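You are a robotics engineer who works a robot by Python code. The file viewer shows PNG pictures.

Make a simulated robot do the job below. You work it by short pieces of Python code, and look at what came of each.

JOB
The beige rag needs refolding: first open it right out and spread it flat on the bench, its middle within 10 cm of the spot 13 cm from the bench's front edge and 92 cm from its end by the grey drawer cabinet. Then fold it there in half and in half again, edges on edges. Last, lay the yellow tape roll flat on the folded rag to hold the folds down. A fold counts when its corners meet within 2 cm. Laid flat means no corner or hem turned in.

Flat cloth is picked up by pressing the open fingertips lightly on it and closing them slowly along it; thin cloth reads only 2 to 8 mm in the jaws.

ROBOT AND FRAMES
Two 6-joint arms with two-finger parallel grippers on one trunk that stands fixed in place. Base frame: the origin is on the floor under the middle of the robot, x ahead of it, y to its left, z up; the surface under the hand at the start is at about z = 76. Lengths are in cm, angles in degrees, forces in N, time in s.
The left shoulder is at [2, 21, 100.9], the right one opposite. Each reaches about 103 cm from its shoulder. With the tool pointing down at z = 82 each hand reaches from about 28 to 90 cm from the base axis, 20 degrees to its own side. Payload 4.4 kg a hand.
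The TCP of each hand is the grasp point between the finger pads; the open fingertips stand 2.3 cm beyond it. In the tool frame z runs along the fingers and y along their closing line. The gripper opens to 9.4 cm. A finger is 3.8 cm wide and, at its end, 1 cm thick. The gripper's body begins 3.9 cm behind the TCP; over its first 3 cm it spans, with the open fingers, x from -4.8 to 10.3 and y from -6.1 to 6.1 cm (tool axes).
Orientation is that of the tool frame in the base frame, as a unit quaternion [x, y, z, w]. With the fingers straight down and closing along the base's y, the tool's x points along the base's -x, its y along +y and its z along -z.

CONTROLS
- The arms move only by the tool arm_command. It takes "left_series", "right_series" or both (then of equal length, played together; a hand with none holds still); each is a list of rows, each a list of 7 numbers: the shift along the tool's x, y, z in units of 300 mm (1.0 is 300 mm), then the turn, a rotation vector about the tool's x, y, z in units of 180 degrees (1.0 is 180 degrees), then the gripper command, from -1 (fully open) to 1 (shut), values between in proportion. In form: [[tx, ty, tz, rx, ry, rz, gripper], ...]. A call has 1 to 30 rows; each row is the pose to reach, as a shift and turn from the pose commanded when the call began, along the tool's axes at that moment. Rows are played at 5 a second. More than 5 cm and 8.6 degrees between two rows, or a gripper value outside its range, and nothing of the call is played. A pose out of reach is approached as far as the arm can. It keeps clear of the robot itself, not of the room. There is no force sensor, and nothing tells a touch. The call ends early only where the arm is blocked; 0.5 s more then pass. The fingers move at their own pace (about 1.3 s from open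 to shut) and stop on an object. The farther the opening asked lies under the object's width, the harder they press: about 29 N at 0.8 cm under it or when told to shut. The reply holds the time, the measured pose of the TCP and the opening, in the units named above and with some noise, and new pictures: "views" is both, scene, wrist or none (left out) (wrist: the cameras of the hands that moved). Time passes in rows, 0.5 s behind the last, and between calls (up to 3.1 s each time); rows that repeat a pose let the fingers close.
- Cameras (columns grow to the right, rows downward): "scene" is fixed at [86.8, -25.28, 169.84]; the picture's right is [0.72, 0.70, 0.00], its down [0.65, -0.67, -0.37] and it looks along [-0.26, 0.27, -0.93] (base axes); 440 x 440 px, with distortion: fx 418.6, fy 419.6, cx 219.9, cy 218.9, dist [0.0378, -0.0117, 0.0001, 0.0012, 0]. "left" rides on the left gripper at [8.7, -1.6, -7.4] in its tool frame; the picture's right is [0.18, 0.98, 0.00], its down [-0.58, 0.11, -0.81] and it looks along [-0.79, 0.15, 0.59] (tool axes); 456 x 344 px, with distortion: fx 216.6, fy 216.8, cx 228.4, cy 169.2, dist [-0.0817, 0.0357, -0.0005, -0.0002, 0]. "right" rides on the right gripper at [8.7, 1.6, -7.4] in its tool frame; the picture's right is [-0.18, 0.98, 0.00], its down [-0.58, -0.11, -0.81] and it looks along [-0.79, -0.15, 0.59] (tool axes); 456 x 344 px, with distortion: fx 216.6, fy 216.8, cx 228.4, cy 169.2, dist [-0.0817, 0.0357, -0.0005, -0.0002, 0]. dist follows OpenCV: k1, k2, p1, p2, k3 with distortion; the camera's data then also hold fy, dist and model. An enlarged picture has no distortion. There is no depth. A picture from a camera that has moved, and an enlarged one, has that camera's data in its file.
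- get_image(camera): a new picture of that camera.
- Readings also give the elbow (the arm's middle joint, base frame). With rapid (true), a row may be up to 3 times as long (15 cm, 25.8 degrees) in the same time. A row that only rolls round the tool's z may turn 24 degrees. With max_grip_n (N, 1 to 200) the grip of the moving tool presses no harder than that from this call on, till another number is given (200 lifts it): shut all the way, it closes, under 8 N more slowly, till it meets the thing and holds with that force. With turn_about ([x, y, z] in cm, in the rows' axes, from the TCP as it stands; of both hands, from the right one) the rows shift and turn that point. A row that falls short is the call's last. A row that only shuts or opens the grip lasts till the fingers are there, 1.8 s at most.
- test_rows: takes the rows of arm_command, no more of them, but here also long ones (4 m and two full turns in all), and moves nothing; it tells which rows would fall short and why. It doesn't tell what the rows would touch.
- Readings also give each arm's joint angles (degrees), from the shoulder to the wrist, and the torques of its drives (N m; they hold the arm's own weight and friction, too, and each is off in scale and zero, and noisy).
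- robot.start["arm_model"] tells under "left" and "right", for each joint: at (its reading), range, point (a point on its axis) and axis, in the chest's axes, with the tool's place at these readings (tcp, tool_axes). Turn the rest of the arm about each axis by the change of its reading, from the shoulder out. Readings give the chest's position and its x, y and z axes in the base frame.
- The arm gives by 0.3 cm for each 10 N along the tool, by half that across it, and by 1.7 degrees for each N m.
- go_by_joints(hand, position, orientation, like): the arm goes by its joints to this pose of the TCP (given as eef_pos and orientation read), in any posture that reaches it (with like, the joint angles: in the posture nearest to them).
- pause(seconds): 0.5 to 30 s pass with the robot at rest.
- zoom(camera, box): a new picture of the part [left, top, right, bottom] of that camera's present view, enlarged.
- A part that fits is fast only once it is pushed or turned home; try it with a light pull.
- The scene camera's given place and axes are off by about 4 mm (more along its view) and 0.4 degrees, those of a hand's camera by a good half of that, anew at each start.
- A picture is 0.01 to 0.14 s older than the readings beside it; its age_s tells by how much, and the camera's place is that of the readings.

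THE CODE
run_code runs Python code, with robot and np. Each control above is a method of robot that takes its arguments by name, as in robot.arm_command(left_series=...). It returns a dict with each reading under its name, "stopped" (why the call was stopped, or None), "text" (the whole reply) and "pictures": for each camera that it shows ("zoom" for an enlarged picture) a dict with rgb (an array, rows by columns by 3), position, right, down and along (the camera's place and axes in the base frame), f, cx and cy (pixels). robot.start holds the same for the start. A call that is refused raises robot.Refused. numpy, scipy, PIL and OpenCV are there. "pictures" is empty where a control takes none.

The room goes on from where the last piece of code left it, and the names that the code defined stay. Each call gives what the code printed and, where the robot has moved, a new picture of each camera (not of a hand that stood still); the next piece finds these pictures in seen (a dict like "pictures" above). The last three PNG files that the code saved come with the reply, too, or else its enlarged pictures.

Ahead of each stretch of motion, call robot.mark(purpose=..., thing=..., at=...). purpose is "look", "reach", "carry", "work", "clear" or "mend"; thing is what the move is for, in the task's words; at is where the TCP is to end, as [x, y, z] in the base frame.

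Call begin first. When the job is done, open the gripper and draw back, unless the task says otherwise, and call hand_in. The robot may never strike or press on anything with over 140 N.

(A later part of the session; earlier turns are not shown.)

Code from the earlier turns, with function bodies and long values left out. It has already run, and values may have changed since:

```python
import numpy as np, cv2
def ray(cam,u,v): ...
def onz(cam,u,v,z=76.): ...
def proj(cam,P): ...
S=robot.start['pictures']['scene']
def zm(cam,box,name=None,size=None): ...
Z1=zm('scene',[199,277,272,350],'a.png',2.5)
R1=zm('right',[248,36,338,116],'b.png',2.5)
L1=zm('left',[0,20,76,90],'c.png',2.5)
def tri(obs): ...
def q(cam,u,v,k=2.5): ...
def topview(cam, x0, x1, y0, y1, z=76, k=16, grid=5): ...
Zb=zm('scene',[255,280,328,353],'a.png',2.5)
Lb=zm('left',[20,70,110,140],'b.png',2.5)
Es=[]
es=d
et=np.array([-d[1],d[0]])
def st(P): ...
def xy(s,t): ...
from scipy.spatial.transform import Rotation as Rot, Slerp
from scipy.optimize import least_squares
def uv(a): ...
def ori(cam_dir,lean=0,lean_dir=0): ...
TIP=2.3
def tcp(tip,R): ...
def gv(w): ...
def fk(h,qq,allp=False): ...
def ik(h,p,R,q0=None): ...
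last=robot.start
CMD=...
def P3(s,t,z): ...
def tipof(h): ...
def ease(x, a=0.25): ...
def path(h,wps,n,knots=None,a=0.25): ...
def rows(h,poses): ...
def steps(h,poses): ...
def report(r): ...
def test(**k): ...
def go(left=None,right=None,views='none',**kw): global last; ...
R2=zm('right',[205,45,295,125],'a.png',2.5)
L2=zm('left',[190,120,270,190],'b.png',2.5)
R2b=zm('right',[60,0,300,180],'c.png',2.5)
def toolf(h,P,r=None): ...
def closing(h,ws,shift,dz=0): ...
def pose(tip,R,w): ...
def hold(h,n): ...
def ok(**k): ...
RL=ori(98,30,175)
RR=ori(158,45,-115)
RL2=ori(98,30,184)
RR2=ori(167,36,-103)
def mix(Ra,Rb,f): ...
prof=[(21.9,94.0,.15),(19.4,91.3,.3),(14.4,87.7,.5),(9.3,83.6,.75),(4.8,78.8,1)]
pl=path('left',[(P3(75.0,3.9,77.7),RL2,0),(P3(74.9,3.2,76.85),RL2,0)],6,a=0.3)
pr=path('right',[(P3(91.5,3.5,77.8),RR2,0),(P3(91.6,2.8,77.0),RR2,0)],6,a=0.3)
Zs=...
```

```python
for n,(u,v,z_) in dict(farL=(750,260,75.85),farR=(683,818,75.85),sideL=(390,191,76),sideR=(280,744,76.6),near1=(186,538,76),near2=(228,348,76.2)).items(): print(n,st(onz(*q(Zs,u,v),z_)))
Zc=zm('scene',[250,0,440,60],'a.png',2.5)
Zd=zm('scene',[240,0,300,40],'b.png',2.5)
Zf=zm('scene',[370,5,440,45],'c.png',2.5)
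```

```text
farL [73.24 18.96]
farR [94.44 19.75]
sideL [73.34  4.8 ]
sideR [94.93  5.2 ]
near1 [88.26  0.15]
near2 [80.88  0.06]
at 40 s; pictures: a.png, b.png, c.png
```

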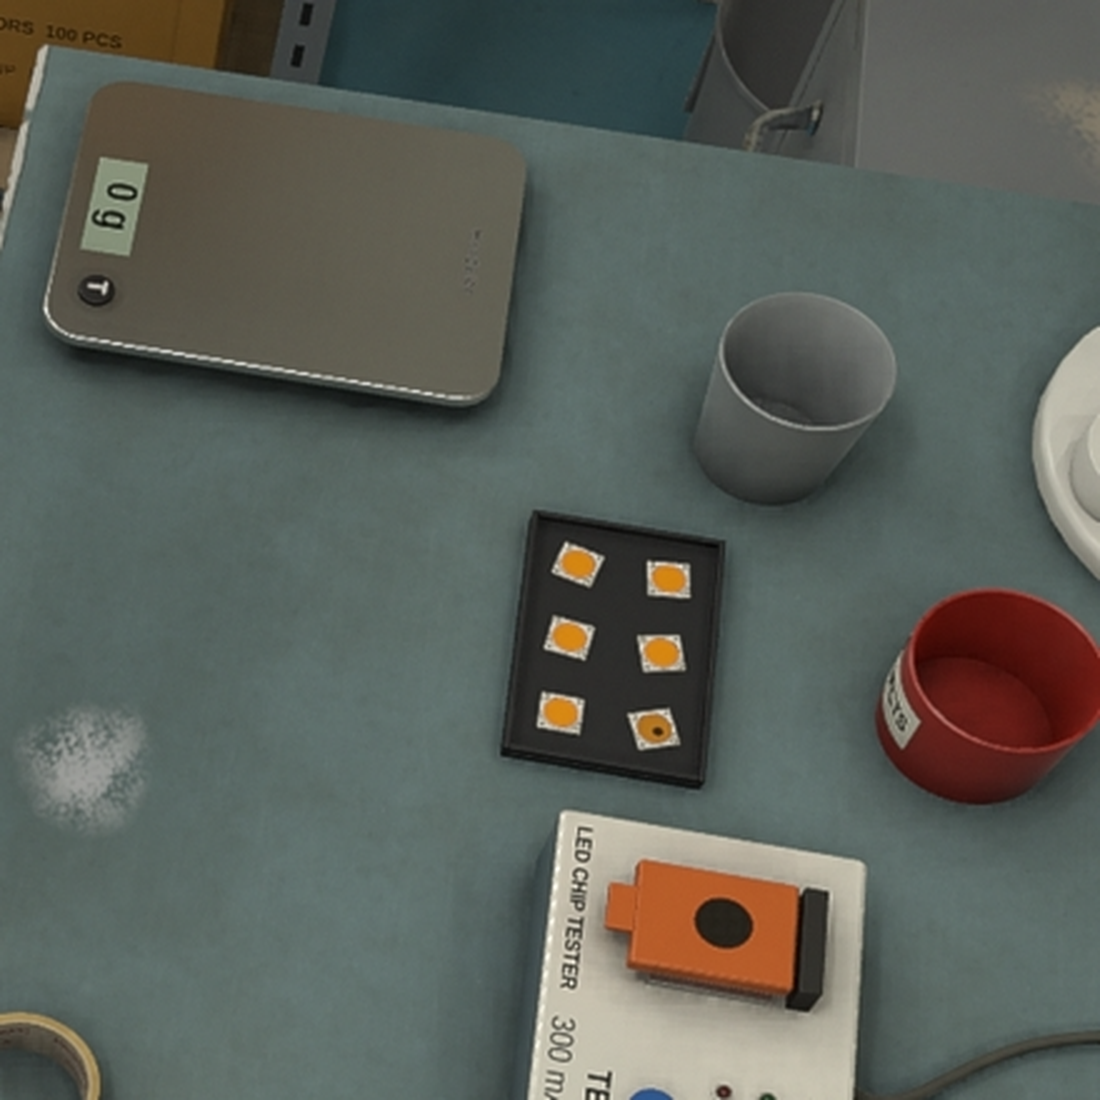

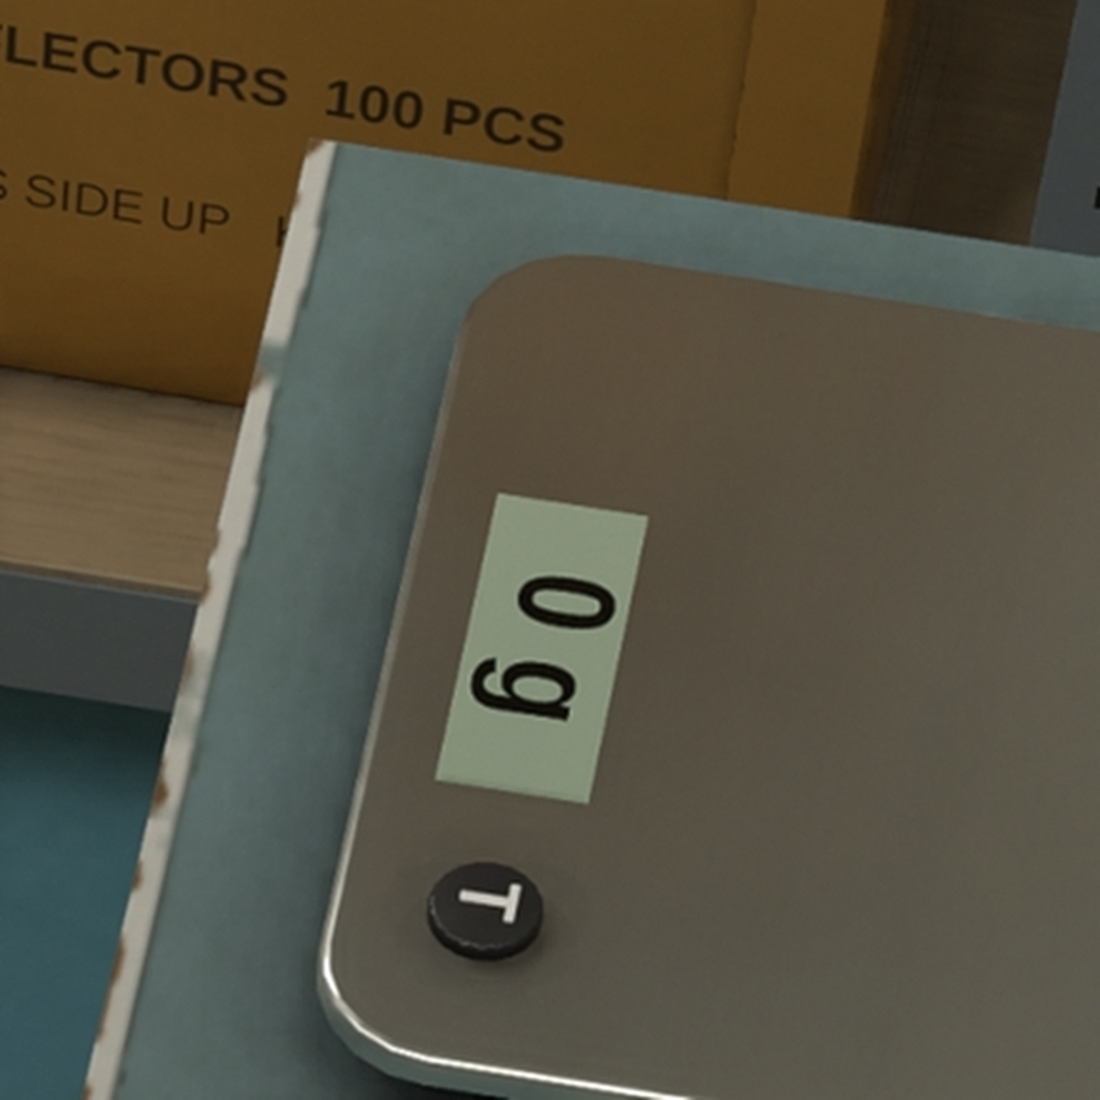

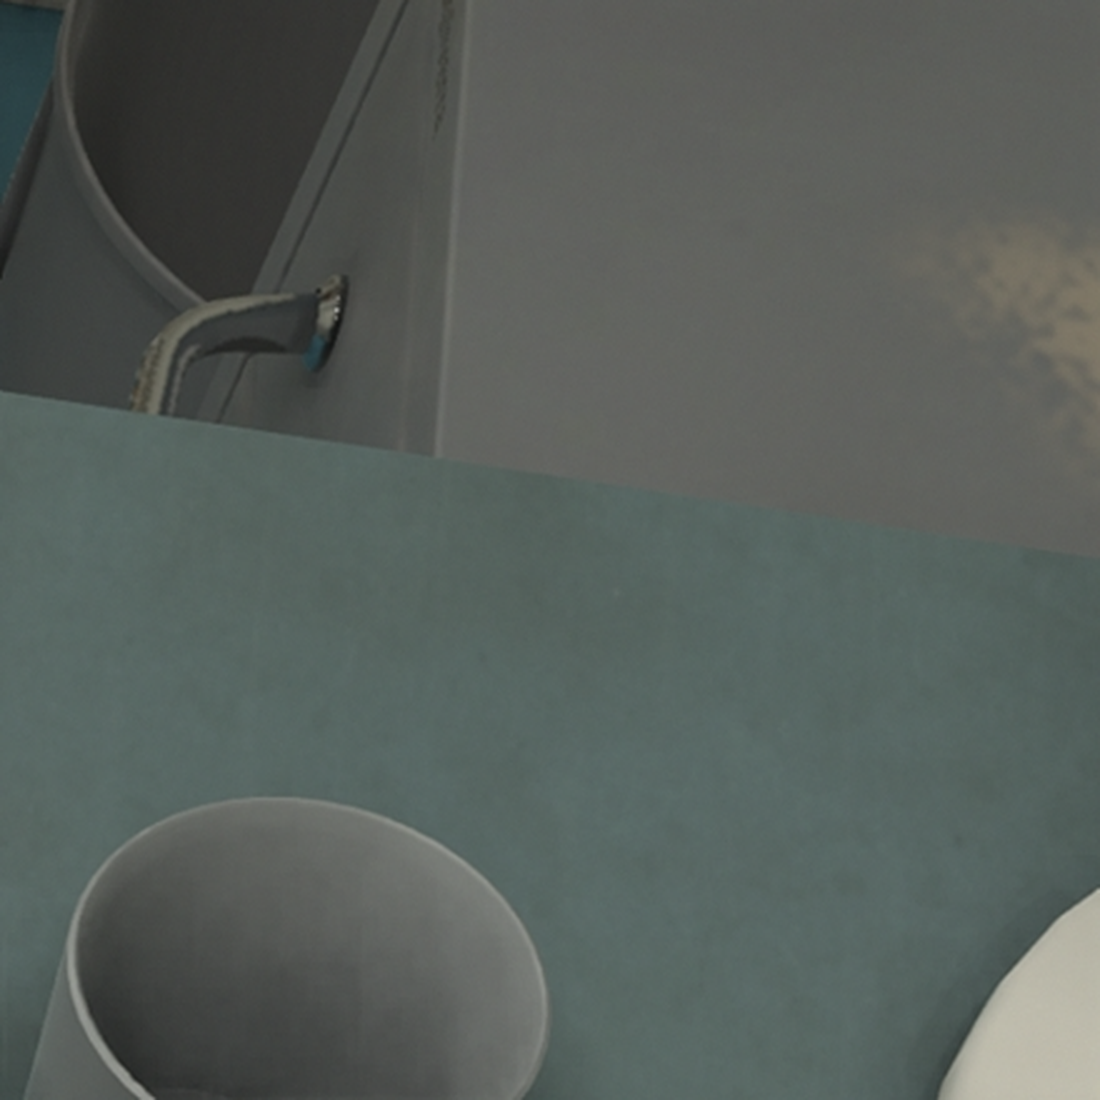

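```python
L0=robot.start['pictures']['left']
# points seen in the scene and by hand cameras
def q3(cam,u,v): return q(cam,u,v,3)
pairs=[]
X=tri([q(R2b,759,733),q(R1,985,524),q(L1,579,620)])[0]; pairs.append((X,q(Z1,992,272)))
X=tri([q(R2,791,346),q(L2,289,395)])[0]; pairs.append((X,q(Z1,414,74)))
X=tri([q(R2,742,391),q(L2,317,435)])[0]; pairs.append((X,q(Z1,417,92)))
pairs.append((onz(*q(Lb,369,240),76.05),q(Zb,316,447)))
for (ul,vl),(us,vs) in [((1044,90),(572,636)),((1137,55),(569,636)),((1041,164),(654,729)),((1124,137),(661,652)),((1215,104),(669,579))][1:]:
    pairs.append((onz(*q3(L0,ul,vl),76.35),q(Zc,us,vs)))
pairs.append((onz(*q3(L0,1044,90),76.35),q(Zc,561,712)))
for X,o in pairs: print(X, onz(*o,X[2])-X)
def corr(cam,x):
    Rc=Rot.from_rotvec(x[:3]).as_matrix(); c=dict(cam)
    for k in('right','down','along'): c[k]=Rc@np.array(cam[k])
    c['position']=np.array(cam['position'])+x[3:]; return c
def geo(x):
    a=onz(corr(Zd,x),*q(Zd,311,138)[1:],76); b=onz(corr(Zf,x),*q(Zf,1099,557)[1:],76); c_=onz(corr(Es[3],x),556-440,439,76)
    return a,b,c_
def res(x):
    r=[((onz(corr(o[0],x),o[1],o[2],X[2])-X)[:2])/(0.1 if i<3 else 0.25) for i,(X,o) in enumerate(pairs)]
    a,b,c_=geo(x); u=(b-a)/np.linalg.norm(b-a); v=(c_-a)/np.linalg.norm(c_-a)
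    return np.r_[np.ravel(r),(u@v)/0.002,x[:3]/np.radians(0.3),x[3:]/0.4]
s=least_squares(res,np.zeros(6)); XS=s.x; print(np.degrees(XS[:3]),XS[3:],s.fun)
for x in (np.zeros(6),XS):
    a,b,c_=geo(x); v=((c_-a)/np.linalg.norm(c_-a))[:2]; n=np.array([-v[1],v[0]]); spot=a[:2]+92*v+13*n
    f1=onz(corr(Zs,x),*q(Zs,750,260)[1:],76.15)[:2]; f2=onz(corr(Zs,x),*q(Zs,683,818)[1:],76.15)[:2]
    mid=(f1+f2)/2-9.7*n
    print(a,spot,mid,np.linalg.norm(mid-spot),st(spot))
```

```text
[80.48 -4.14 75.85] [ 0.25 -0.34  0.  ]
[72.22 -8.17 76.17] [ 0.27 -0.19  0.  ]
[72.51 -8.4  76.67] [ 0.27 -0.22  0.  ]
[84.44 -4.89 76.05] [ 0.21 -0.35  0.  ]
[62.13 49.17 76.35] [ 0.54 -0.53  0.  ]
[67.86 47.73 76.35] [ 0.66 -0.45  0.  ]
[65.62 51.32 76.35] [ 0.61 -0.46  0.  ]
[63.27 54.84 76.35] [ 0.77 -0.45  0.  ]
[64.44 45.59 76.35] [ 0.51 -0.5   0.  ]
[0.12 0.12 0.26] [0.05 0.06 0.18] [-0.18 -0.53 -0.05  0.49  0.05  0.17 -0.2  -0.19 -0.25 -0.29  0.4   0.05
  0.06  0.07  0.59  0.17 -0.24 -0.23 -0.18  0.4   0.41  0.88  0.12  0.16
  0.45]
[20.43 59.31 76.  ] [ 80.57 -11.51] [73.21 -6.26] 9.041250191664842 [92.29 13.04]
[19.53 59.72 76.  ] [ 80.02 -10.81] [72.95 -6.  ] 8.54226762069396 [91.39 12.95]
at 40 s; pictures: none, as the robot has not moved
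```

```python
def upper(h):
    y=CMD[h]['R'][:,1]; return y*np.sign(y[2])
def opening(h,ws,d,w0=0.25):
    return [(CMD[h]['p']+d*(w-w0)/2,CMD[h]['R'],w) for w in ws]
pl=opening('left',[1.0,2.0,3.0],upper('left')); pr=opening('right',[1.0,2.0,3.0],upper('right'))
if ok(left=pl,right=pr):
    robot.mark(purpose='clear',thing='beige rag',at=[float(x) for x in pr[-1][0]])
    r=go(left=pl,right=pr)
    Zs=zm('scene',[160,200,340,380],'a.png',2.5)
    R9=zm('right',[150,40,320,170],'b.png',2.5)
    L9=zm('left',[160,40,330,170],'c.png',2.5)
```

```text
left max step [0.5 0. ]
right max step [0.5 0. ]
every row is in reach
stopped: None clock 41.2
left tip [64.2  -1.93 77.61] err [ 0.06 -0.03  0.07] rot err [-0.04  0.01  0.13] w 2.98 tq [-11.79, -33.7, 0.06, -4.87, -0.25, 0.25, 0.07]
right tip [ 71.86 -15.33  77.7 ] err [ 0.06 -0.   -0.11] rot err [-0.14 -0.19 -0.11] w 2.99 tq [-11.9, -30.31, 2.44, -8.05, 0.18, 0.26, -0.21]
at 41 s; pictures: scene, right, left, a.png, b.png, c.png
```

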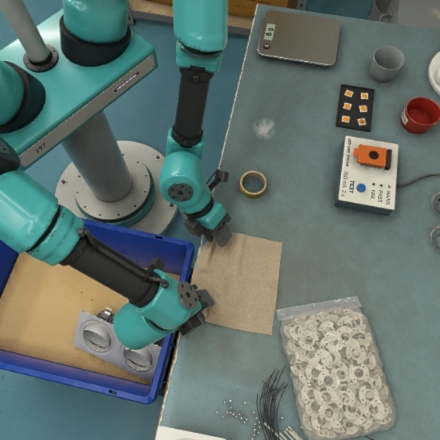

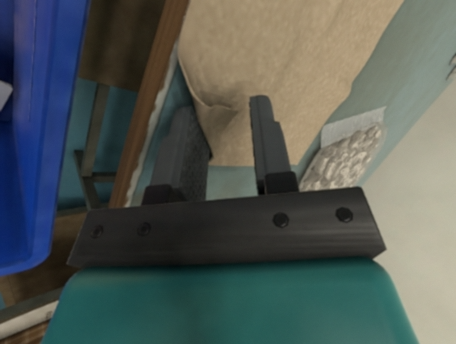

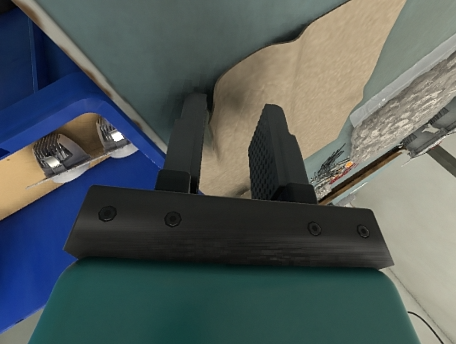

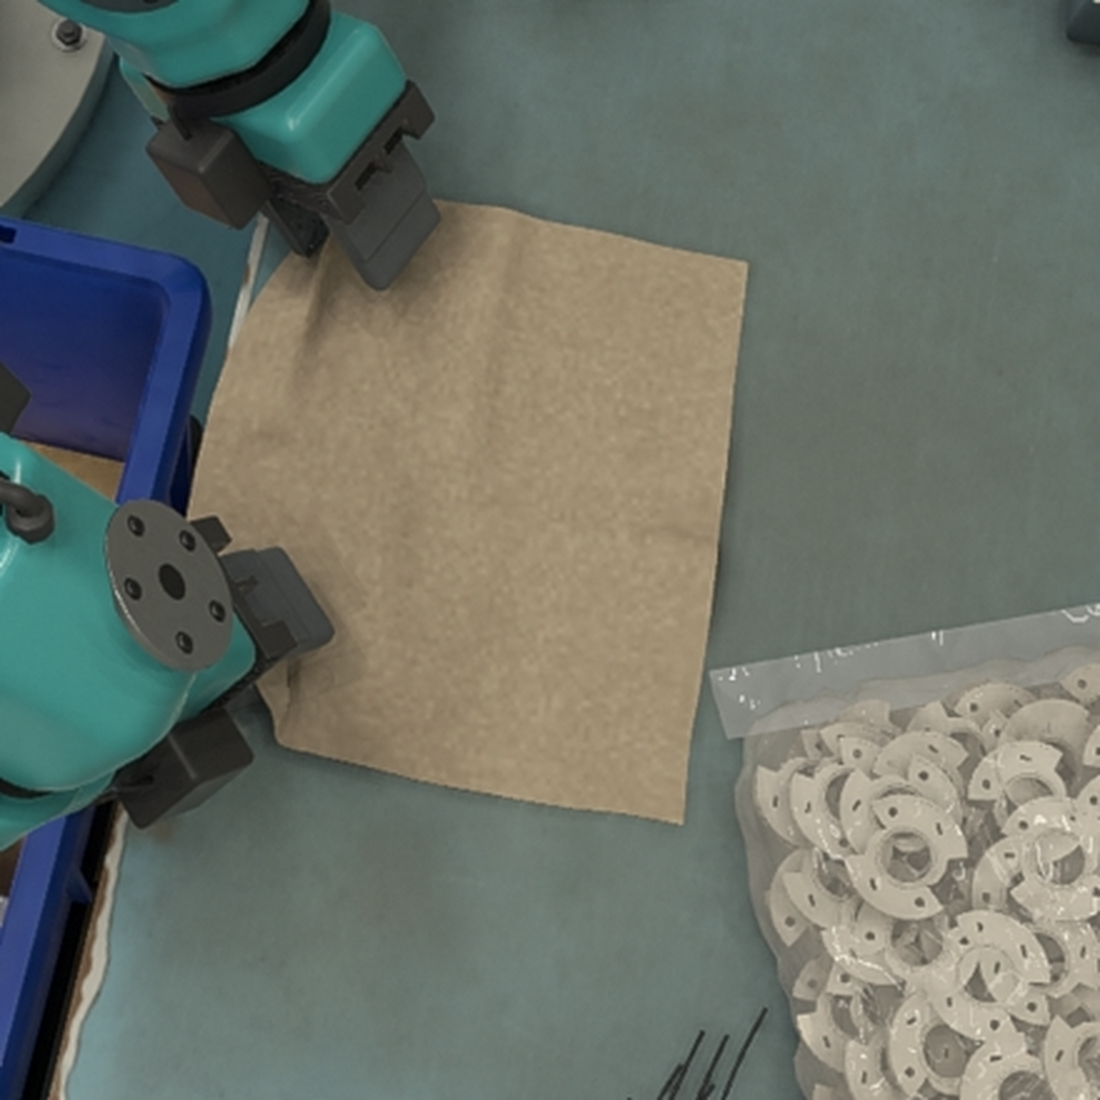

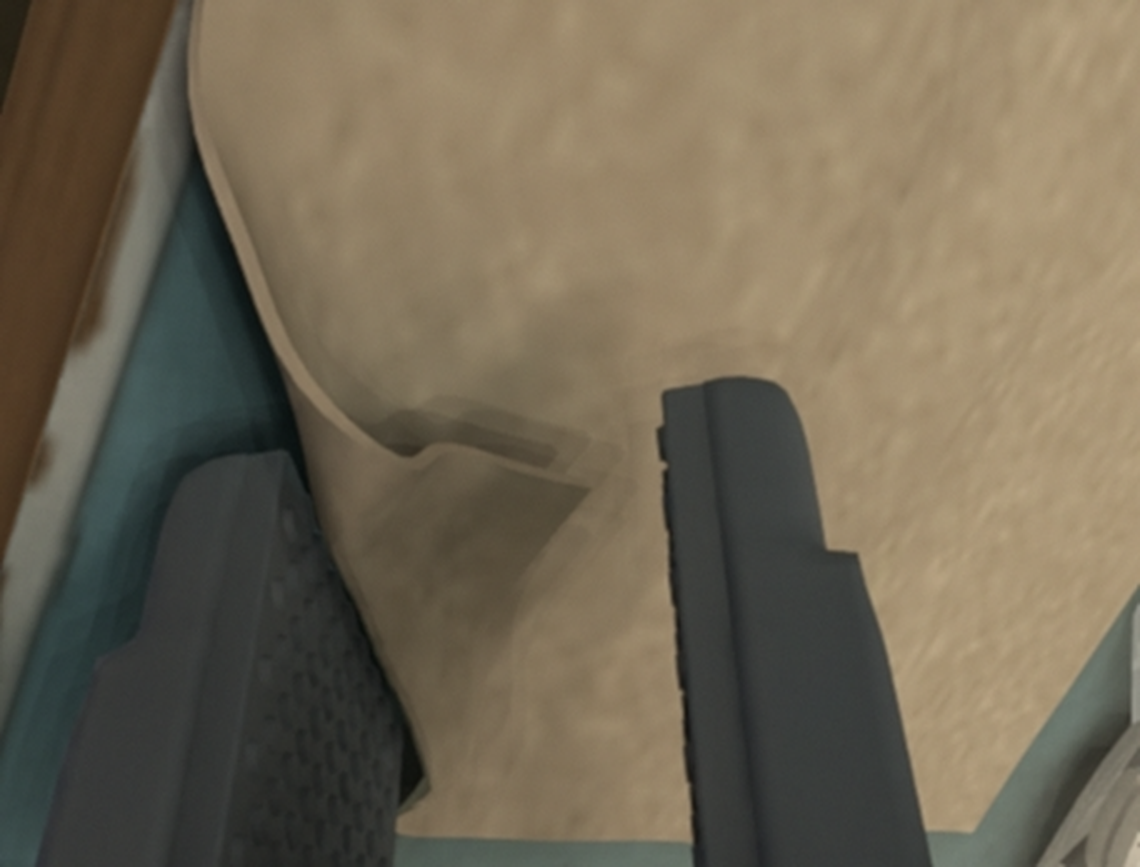

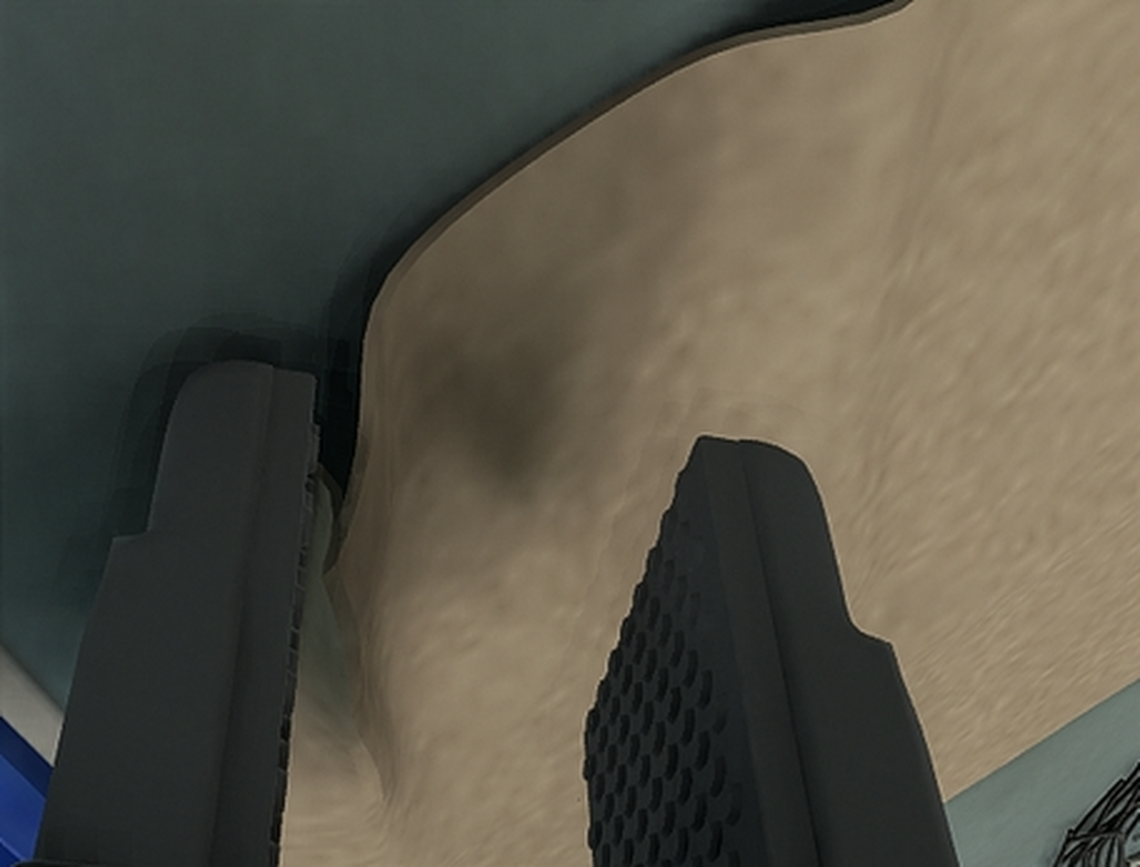

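```python
Za=zm('scene',[185,290,235,340],'a.png',2)
Zb2=zm('scene',[190,215,240,265],'b.png',2)
p,d=ray(*q(R9,590,488))
for z_ in (77,77.5,78,78.5):
    X=p+d*(z_-p[2])/d[2]; print(z_,st(X),toolf('right',X))
for u,v in [(290,380),(425,785)]:
    for z_ in (76.3,76.8): X=onz(*q(R9,u,v),z_); print((u,v),z_,st(X),toolf('right',X))
print(st(tipof('right')),st(tipof('left')))
```

```text
77 [90.    4.51] [0.01 0.58 3.58]
77.5 [89.88  3.96] [0.47 0.63 3.  ]
78 [89.76  3.42] [0.94 0.68 2.41]
78.5 [89.63  2.88] [1.41 0.73 1.83]
(290, 380) 76.3 [90.04  1.36] [ 2.19 -1.67  2.81]
(290, 380) 76.8 [89.92  1.01] [ 2.52 -1.51  2.3 ]
(425, 785) 76.3 [93.93  4.98] [-3.12 -1.8   2.74]
(425, 785) 76.8 [93.62  4.45] [-2.54 -1.64  2.23]
[90.82  3.59] [75.38  4.29]
at 41 s; pictures: a.png, b.png
```

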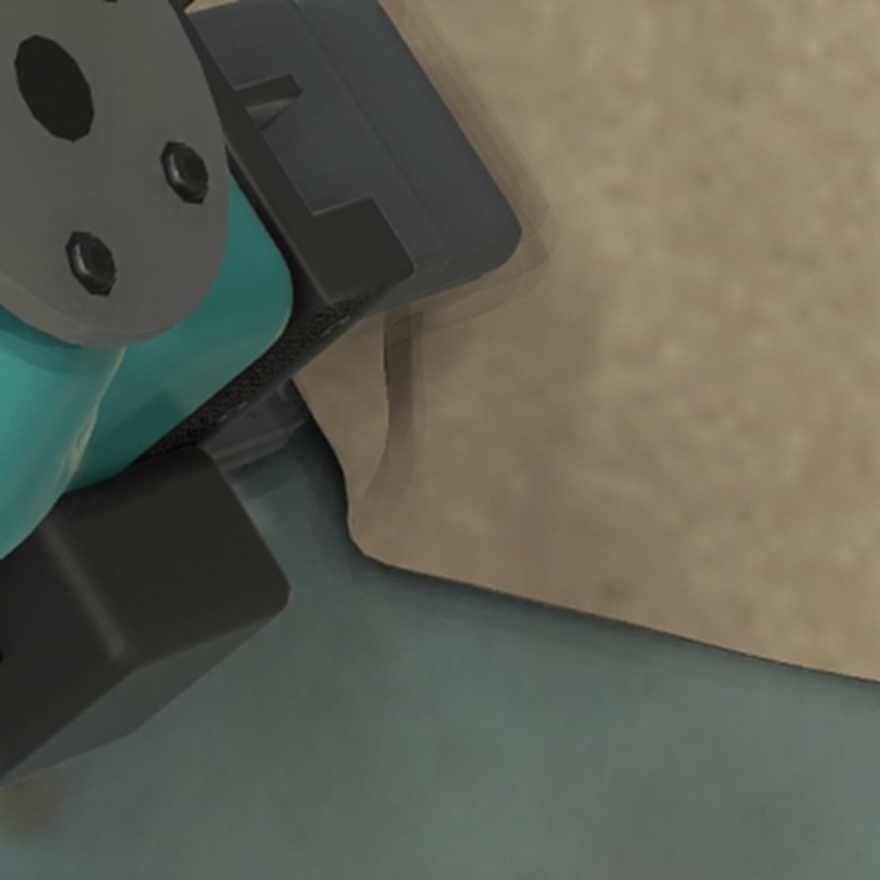

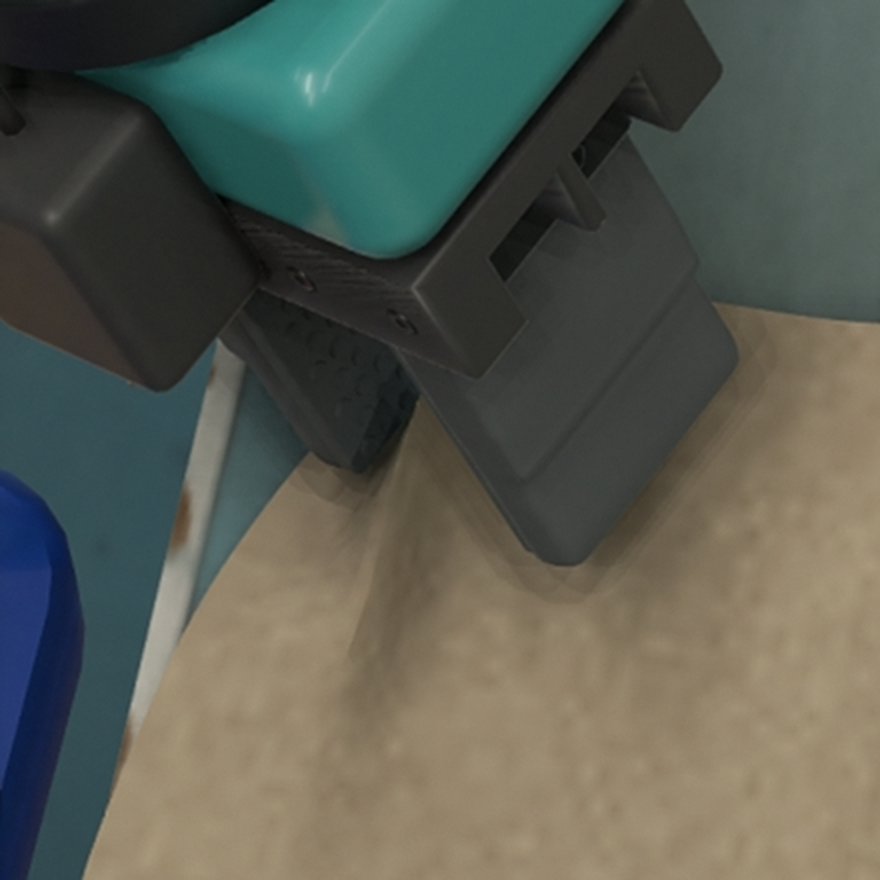

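```python
Rs0=robot.start['pictures']['right']
print('crate slot',tri([q3(Rs0,394,149),q3(S,338,1173)]))
X=tri([q3(Rs0,500,228),q3(S,460,1203)]); print('crate corner',X,st(X[0]))
def sweep_poses(h,cam_dir,out_dir,w,zs,length,n1,n2,lean_end=0):
    R=CMD[h]['R']; up=upper(h); e0=tipof(h)-up*CMD[h]['w']/2     # inner edge of the outer fingertip
    R1=ori(cam_dir,lean_end,out_dir); o=uv(out_dir); out=[]
    sg=np.sign(up@R[:,1]); w0=CMD[h]['w']
    for f in ease(np.arange(1,n1+1)/n1,0.3):
        Ri=mix(R,R1,min(f,1)); wi=w if f>0.2 else w0
        e=e0+o*0.5*f; e[2]=e0[2]+(zs-e0[2])*f
        out.append(pose(e+sg*Ri[:,1]*wi/2,Ri,wi))
    p=out[-1][0]
    for f in ease(np.arange(1,n2+1)/n2,0.2): out.append((p+o*length*f,R1,w))
    return out
pr=sweep_poses('right',167,-103,4.0,76.5,7.3,7,11)
pl=sweep_poses('left',98,186,3.6,76.5,6.0,6,9)
print([np.round(p[0]+TIP*p[1][:,2],1) for p in pr])
ok(right=pr)
ok(right=pr+[pr[-1]]*7,left=hold('left',10)+pl)
```

```text
crate slot (array([ 69.98, -42.36,  68.42]), [0.03, 0.03])
crate corner (array([ 77.72, -37.95,  66.89]), [0.31, 0.31]) [113.11  -3.5 ]
[array([ 71.8, -15.3,  77.8]), array([ 71.8, -15.3,  77.6]), array([ 71.9, -14.9,  77.5]), array([ 71.9, -14.9,  77.2]), array([ 71.9, -15. ,  76.8]), array([ 71.9, -15. ,  76.6]), array([ 71.9, -15. ,  76.5]), array([ 71.8, -15.2,  76.5]), array([ 71.7, -15.8,  76.5]), array([ 71.5, -16.6,  76.5]), array([ 71.3, -17.4,  76.5]), array([ 71.1, -18.2,  76.5]), array([ 70.9, -19. ,  76.5]), array([ 70.8, -19.8,  76.5]), array([ 70.6, -20.6,  76.5]), array([ 70.4, -21.4,  76.5]), array([ 70.3, -22. ,  76.5]), array([ 70.2, -22.2,  76.5])]
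right max step [0.83 7.35]
every row is in reach
right max step [0.83 7.35]
left max step [0.83 7.14]
every row is in reach
at 41 s; pictures: scene
```

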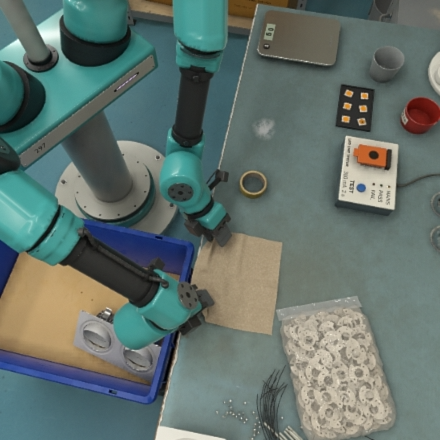

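```python
robot.mark(purpose='work',thing='beige rag, stroke the near right corner flat',at=[float(x) for x in pr[-1][0]])
pr_rest=pr[13:]
r=go(right=pr[:13])
R9=zm('right',[150,40,320,170],'b.png',2.5)
Zs=zm('scene',[160,200,340,380],'a.png',2.5)
```

```text
stopped: None clock 44.2
left tip [64.16 -1.94 77.57] err [ 0.02 -0.04  0.03] rot err [-0.04  0.01  0.13] w 2.98 tq [-11.68, -33.34, 0.02, -4.82, -0.26, 0.45, 0.04]
right tip [ 70.86 -19.09  76.49] err [-0.08 -0.09 -0.01] rot err [-0.09  0.24  0.03] w 3.95 tq [-12.6, -30.58, 2.34, -7.63, -0.56, 0.14, -0.25]
at 44 s; pictures: scene, right, b.png, a.png
```

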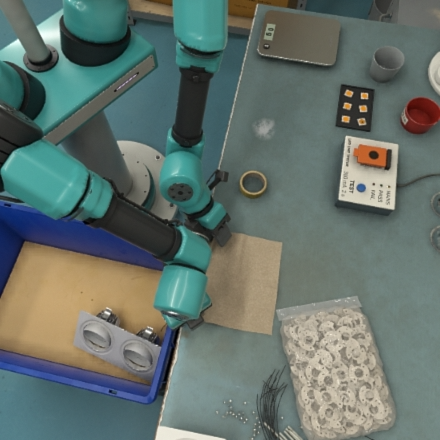

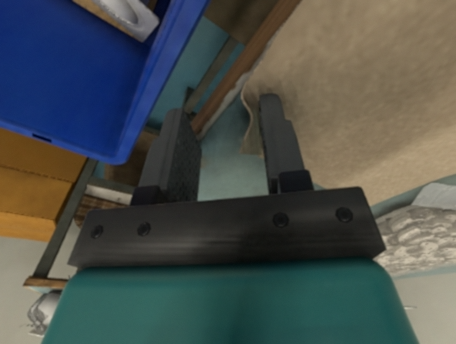

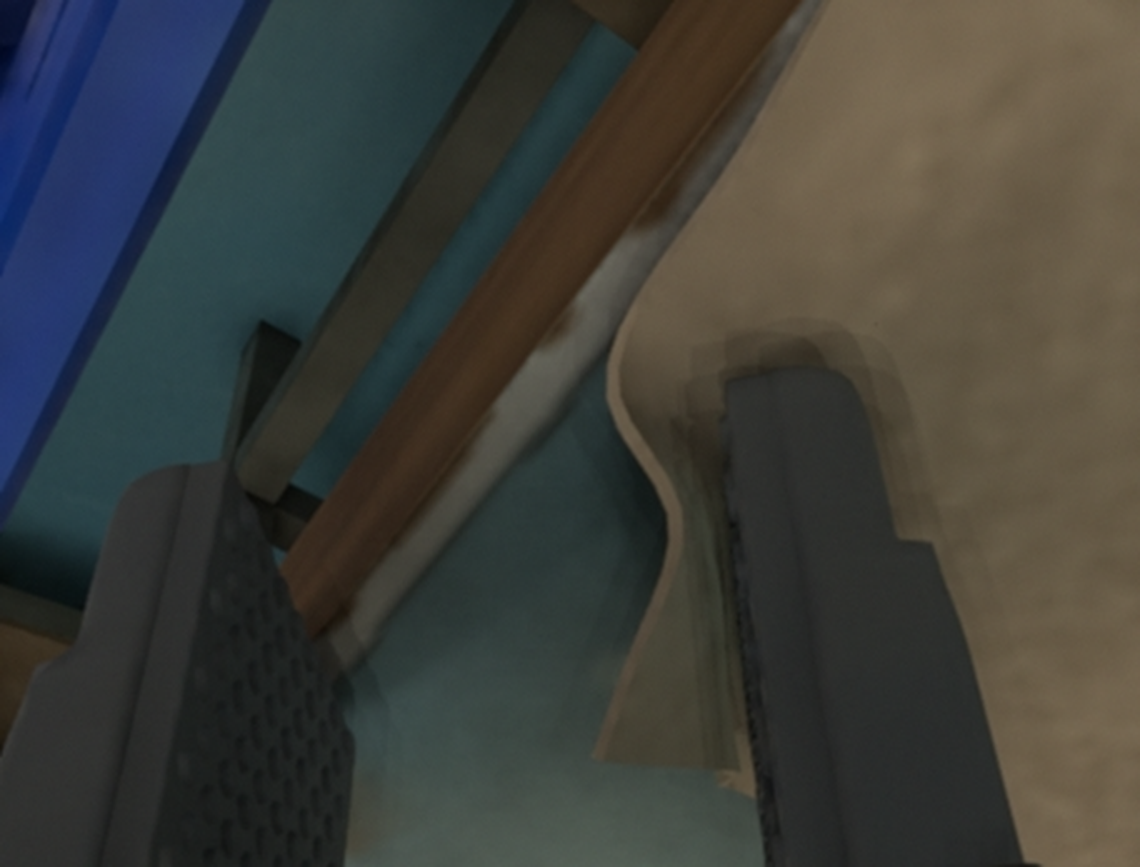

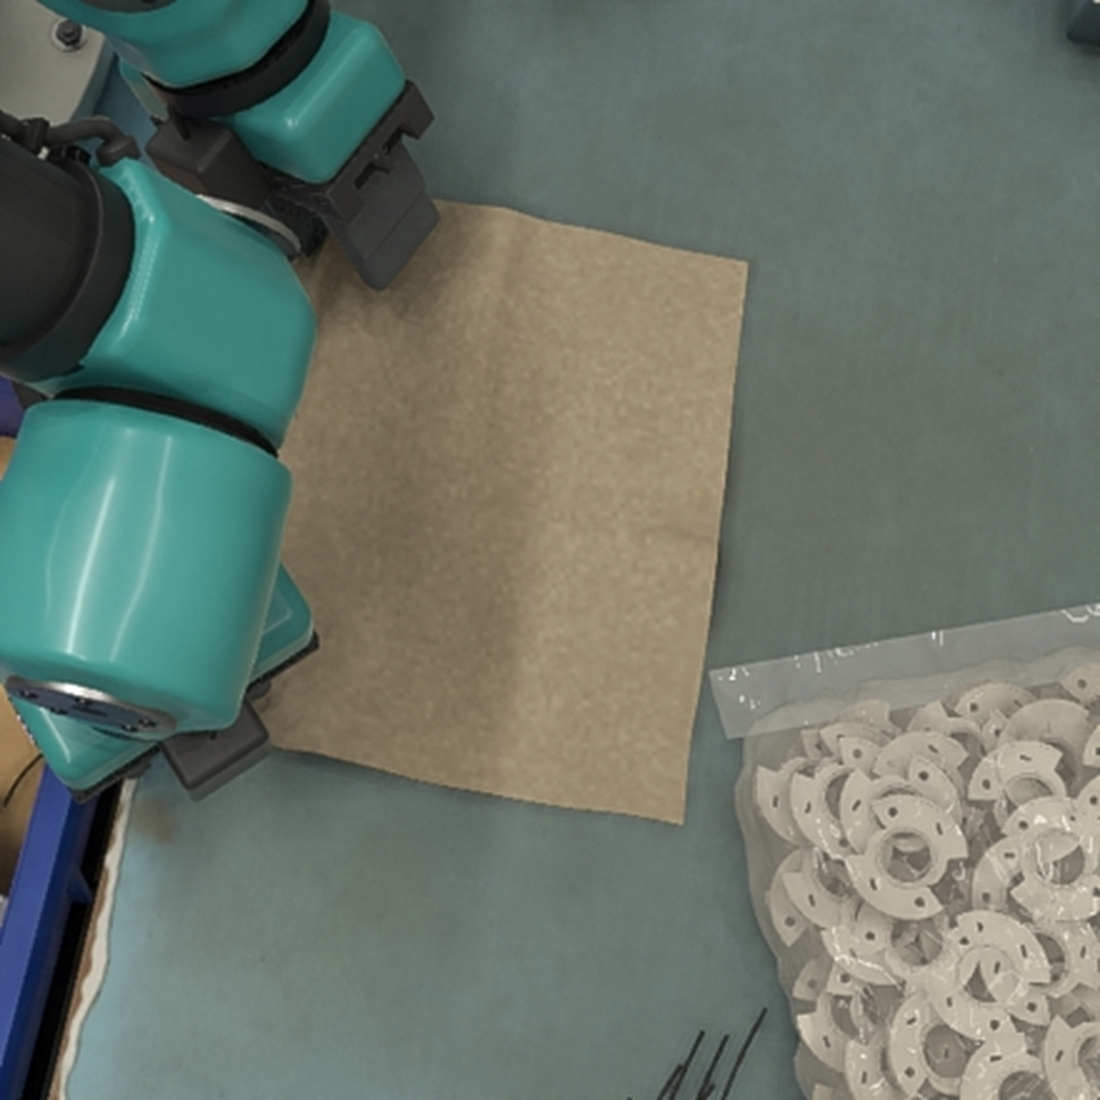

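```python
t0=tipof('right'); R1=CMD['right']['R']
pr=path('right',[(t0+uv(-103)*0.8+[0,0,-0.17],R1,4.0),(t0+uv(-103)*4.6+[0,0,-0.17],R1,4.0)],9,a=0.2)
pl=sweep_poses('left',98,186,3.6,76.42,6.6,6,10)
pr+= [pr[-1]]*(len(pl)-len(pr))
if ok(left=pl,right=pr):
    robot.mark(purpose='work',thing='beige rag, stroke the near corners flat',at=[float(x) for x in pl[-1][0]])
    r=go(left=pl,right=pr)
    R9=zm('right',[190,30,400,190],'b.png',2.5)
    L9=zm('left',[160,10,400,190],'c.png',2.5)
    Zs=zm('scene',[160,200,340,380],'a.png',2.5)
```

```text
left max step [0.83 7.14]
right max step [0.65 0.  ]
every row is in reach
stopped: None clock 47.9
left tip [57.67 -2.7  76.32] err [ 0.1  -0.13 -0.1 ] rot err [ 0.15  0.17 -0.13] w 3.58 tq [-11.68, -34.24, 0.04, -5.75, -0.39, -0.08, 0.05]
right tip [ 70.15 -23.51  76.27] err [ 0.25 -0.02 -0.06] rot err [-0.09  0.24  0.03] w 3.95 tq [-11.69, -30.54, 2.57, -7.48, -0.6, 0.05, -0.23]
at 48 s; pictures: scene, right, left, b.png, c.png, a.png
```

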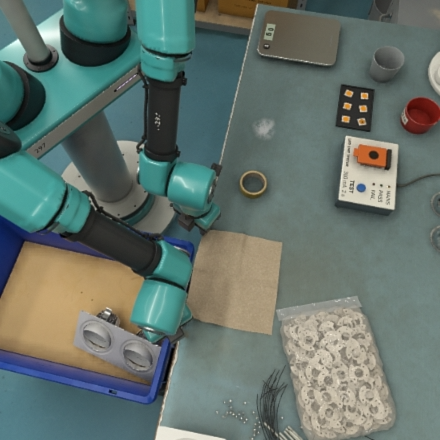

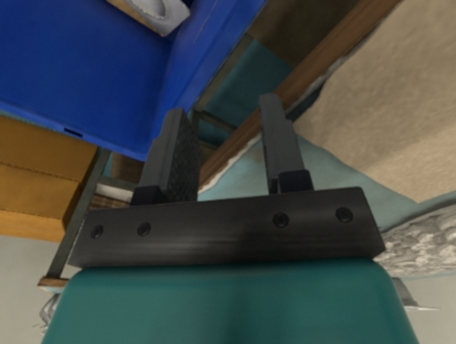

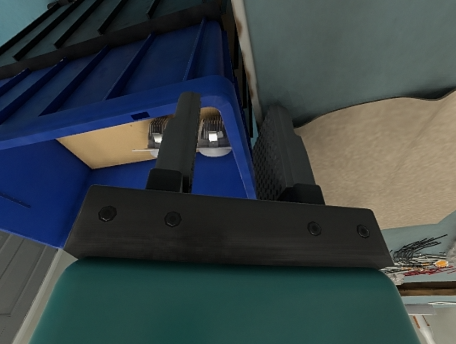

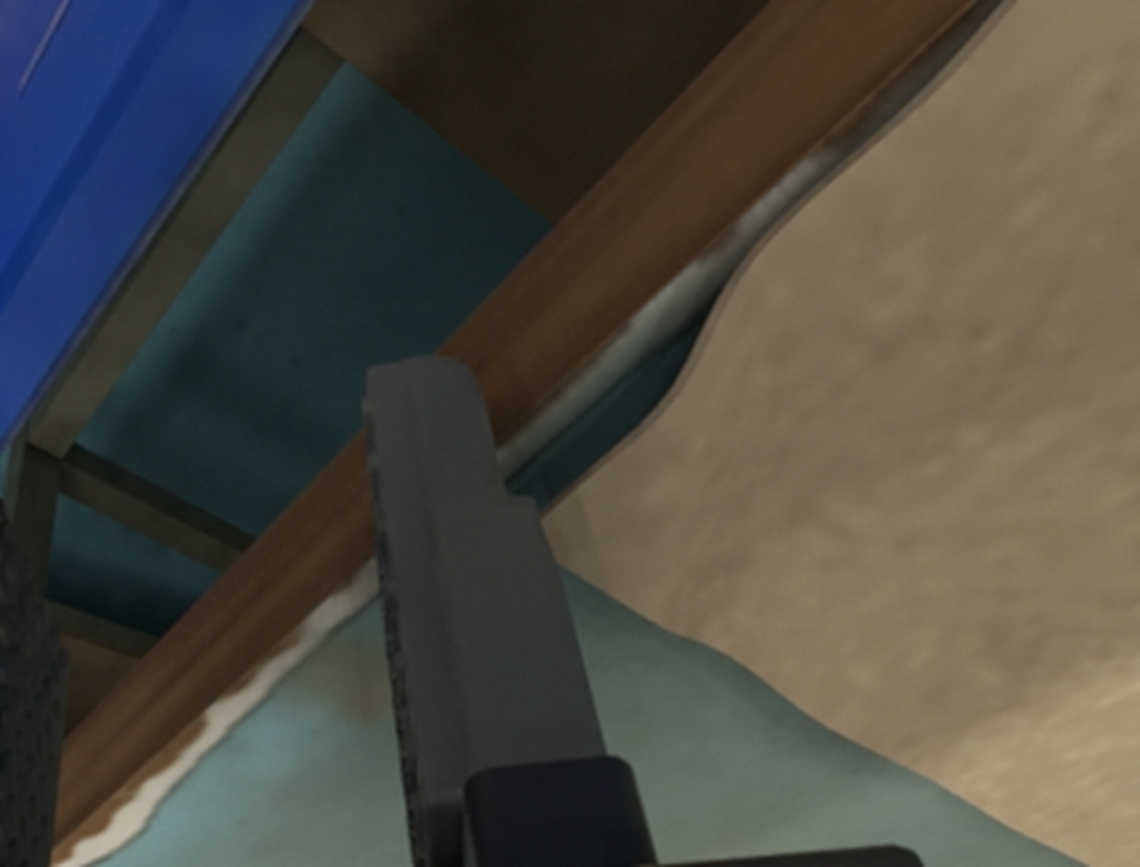

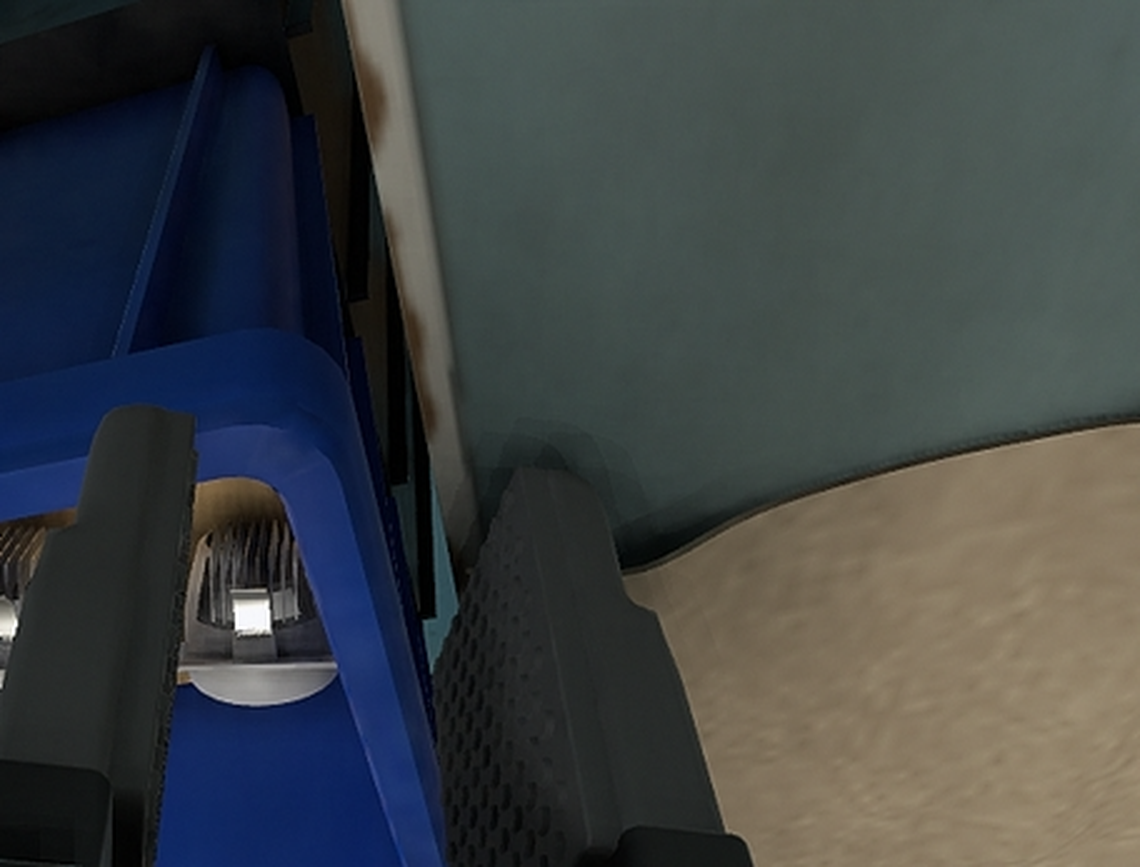

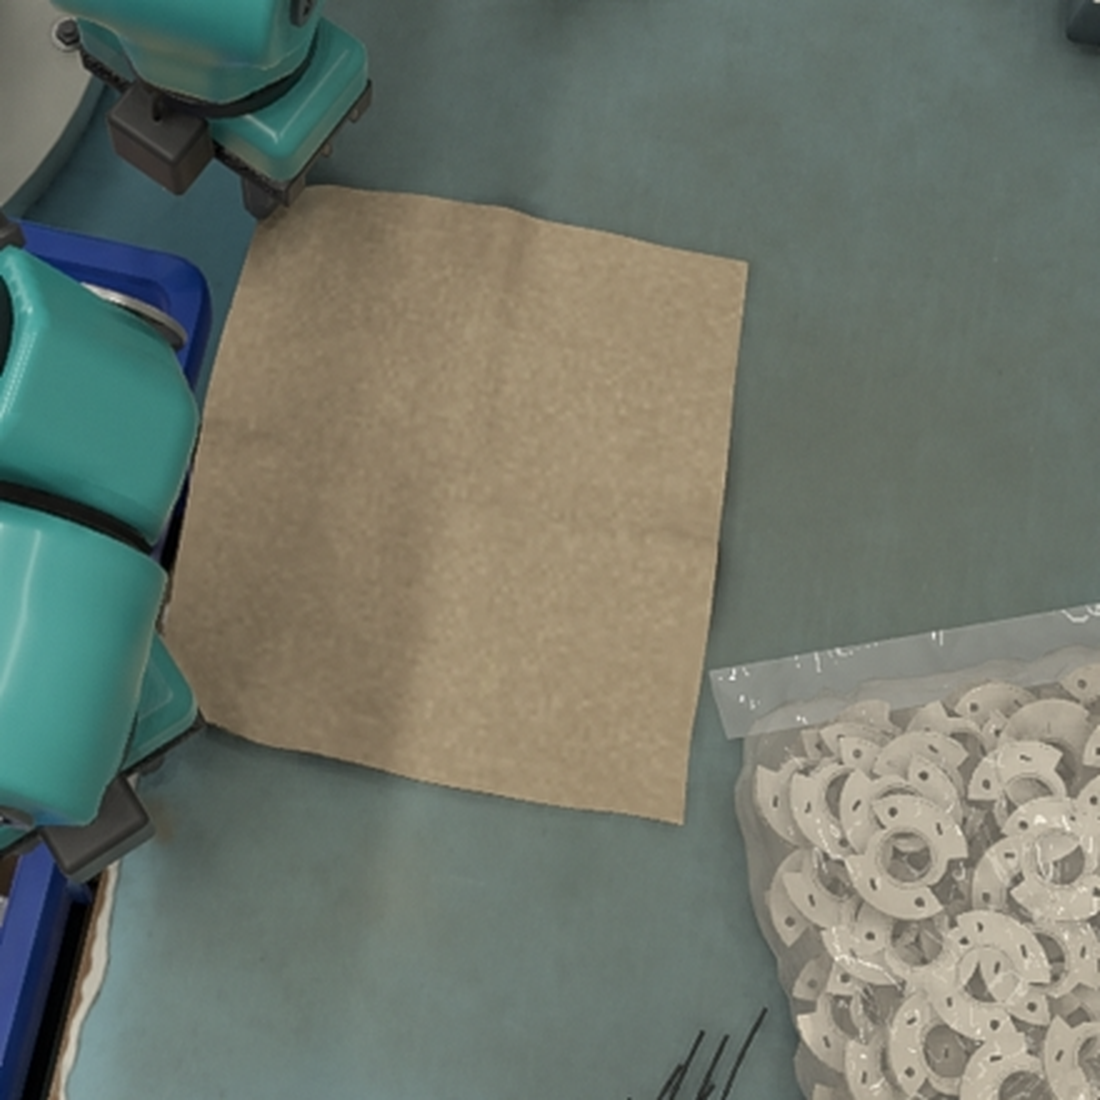

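```python
print('edge R',[st(onz(*q(R9,u,v),76)) for u,v in [(960,12),(640,315),(500,452),(300,622),(130,812)]])
print('edge L',[st(onz(*q(L9,u,v),76)) for u,v in [(343,0),(395,250),(450,540)]])
ES=np.r_[es,0]; ET=np.r_[et,0]; aT=np.degrees(np.arctan2(et[1],et[0])); print(aT)
def about_s(R,deg): return Rot.from_rotvec(-ES*np.radians(deg)).as_matrix()@R
def from_U(U,R,w):
    y=R[:,1]*np.sign(R[2,1]); return np.array(U)-y*w/2
for splayL,splayR in [(28,0),(20,0),(35,0),(20,10)]:
    RLs=ori(aT+90-splayL,55,aT+180-splayL); RRs=ori(aT+90+splayR,55,aT+180+splayR)
    seq=[(-4,80,0,5),(1.7,76,0,5),(-0.7,76,0,0),(3,81,15,0),(8,82.5,35,0),(13,80.5,50,0),(15.5,77.3,58,0)]
    pl=[pose(from_U(P3(75.4,t,z_),about_s(RLs,a),w) if w else P3(75.4,t,z_),about_s(RLs,a),w) for t,z_,a,w in seq]
    pr=[pose(from_U(P3(93,t,z_),about_s(RRs,a),w) if w else P3(93,t,z_),about_s(RRs,a),w) for t,z_,a,w in seq]
    print(splayL,splayR,robot.test_rows(left_series=rows('left',pl),right_series=rows('right',pr))['text'])
    if splayL==28:
        print(about_s(RRs,58)[:,2]@ET,about_s(RRs,58)[:,2])
        for h,ps in(('left',pl),('right',pr)):
            qq=last[h+'_joint angles']; print(h,qq)
            for p,R,w in ps: qq,e=ik(h,p,R,qq); print('  ',np.round(qq),round(e,2))
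```

```text
edge R [array([89.12, -0.3 ]), array([92.22, -0.24]), array([94.15, -0.17]), array([97.49, -0.31]), array([102.49,   0.15])]
edge L [array([66.63,  0.07]), array([68.76,  0.12]), array([72.63,  0.14])]
32.30298046619909
28 0 right hand would fall short: row 5, 6 (row 5: the arm can't take that pose from this posture; short by 5.6 cm and 19.0 degrees; another posture of the arm reaches the last pose)
-0.052335956242943876 [-0.04 -0.03 -1.  ]
left [-25.6, 57.7, 0.0, 108.2, -39.6, 29.1, -19.2]
   [ -24.   63.    0.  130. -142.   69.   76.] 0.0
   [ -17.   67.    0.  123. -149.   67.   72.] 0.0
   [ -19.   65.    0.  124. -146.   66.   72.] 0.0
   [ -16.   55.    0.  122. -143.   42.   68.] 0.0
   [ -12.   51.    0.  113. -121.   15.   49.] 0.0
   [-15.  56.   0.  92. -14.  20. -49.] 0.0
   [-12.  62.   0.  80.   2.  31. -65.] 0.0
right [-1.6, 55.5, 0.0, 91.0, -32.9, 39.0, 41.5]
   [  8.  48.   0. 123. -30. -39.  73.] 0.0
   [  6.  56.   0. 113. -28. -37.  73.] 0.0
   [  6.  53.   0. 116. -28. -36.  74.] 0.0
   [ -2.  49.   0. 106. -18.  -8.  72.] 0.0
   [ -7.  54.   0.  88. -27.  25.  85.] 0.0
   [-10.  66.   0.  63. -23.  52.  81.] 0.0
   [-11.  78.   0.  41. -22.  69.  79.] 0.0
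20 0 right hand would fall short: row 5, 6 (row 5: the arm can't take that pose from this posture; short by 5.6 cm and 19.0 degrees; another posture of the arm reaches the last pose)
35 0 left hand would fall short: row 6, 7 (row 6: the arm can't take that pose from this posture; short by 2.5 cm and 7.0 degrees; another posture of the arm reaches the last pose)
right hand would fall short: row 5, 6 (row 5: the arm can't take that pose from this posture; short by 5.6 cm and 19.0 degrees; another posture of the arm reaches the last pose)
20 10 every row is in reach
at 48 s; pictures: scene
```

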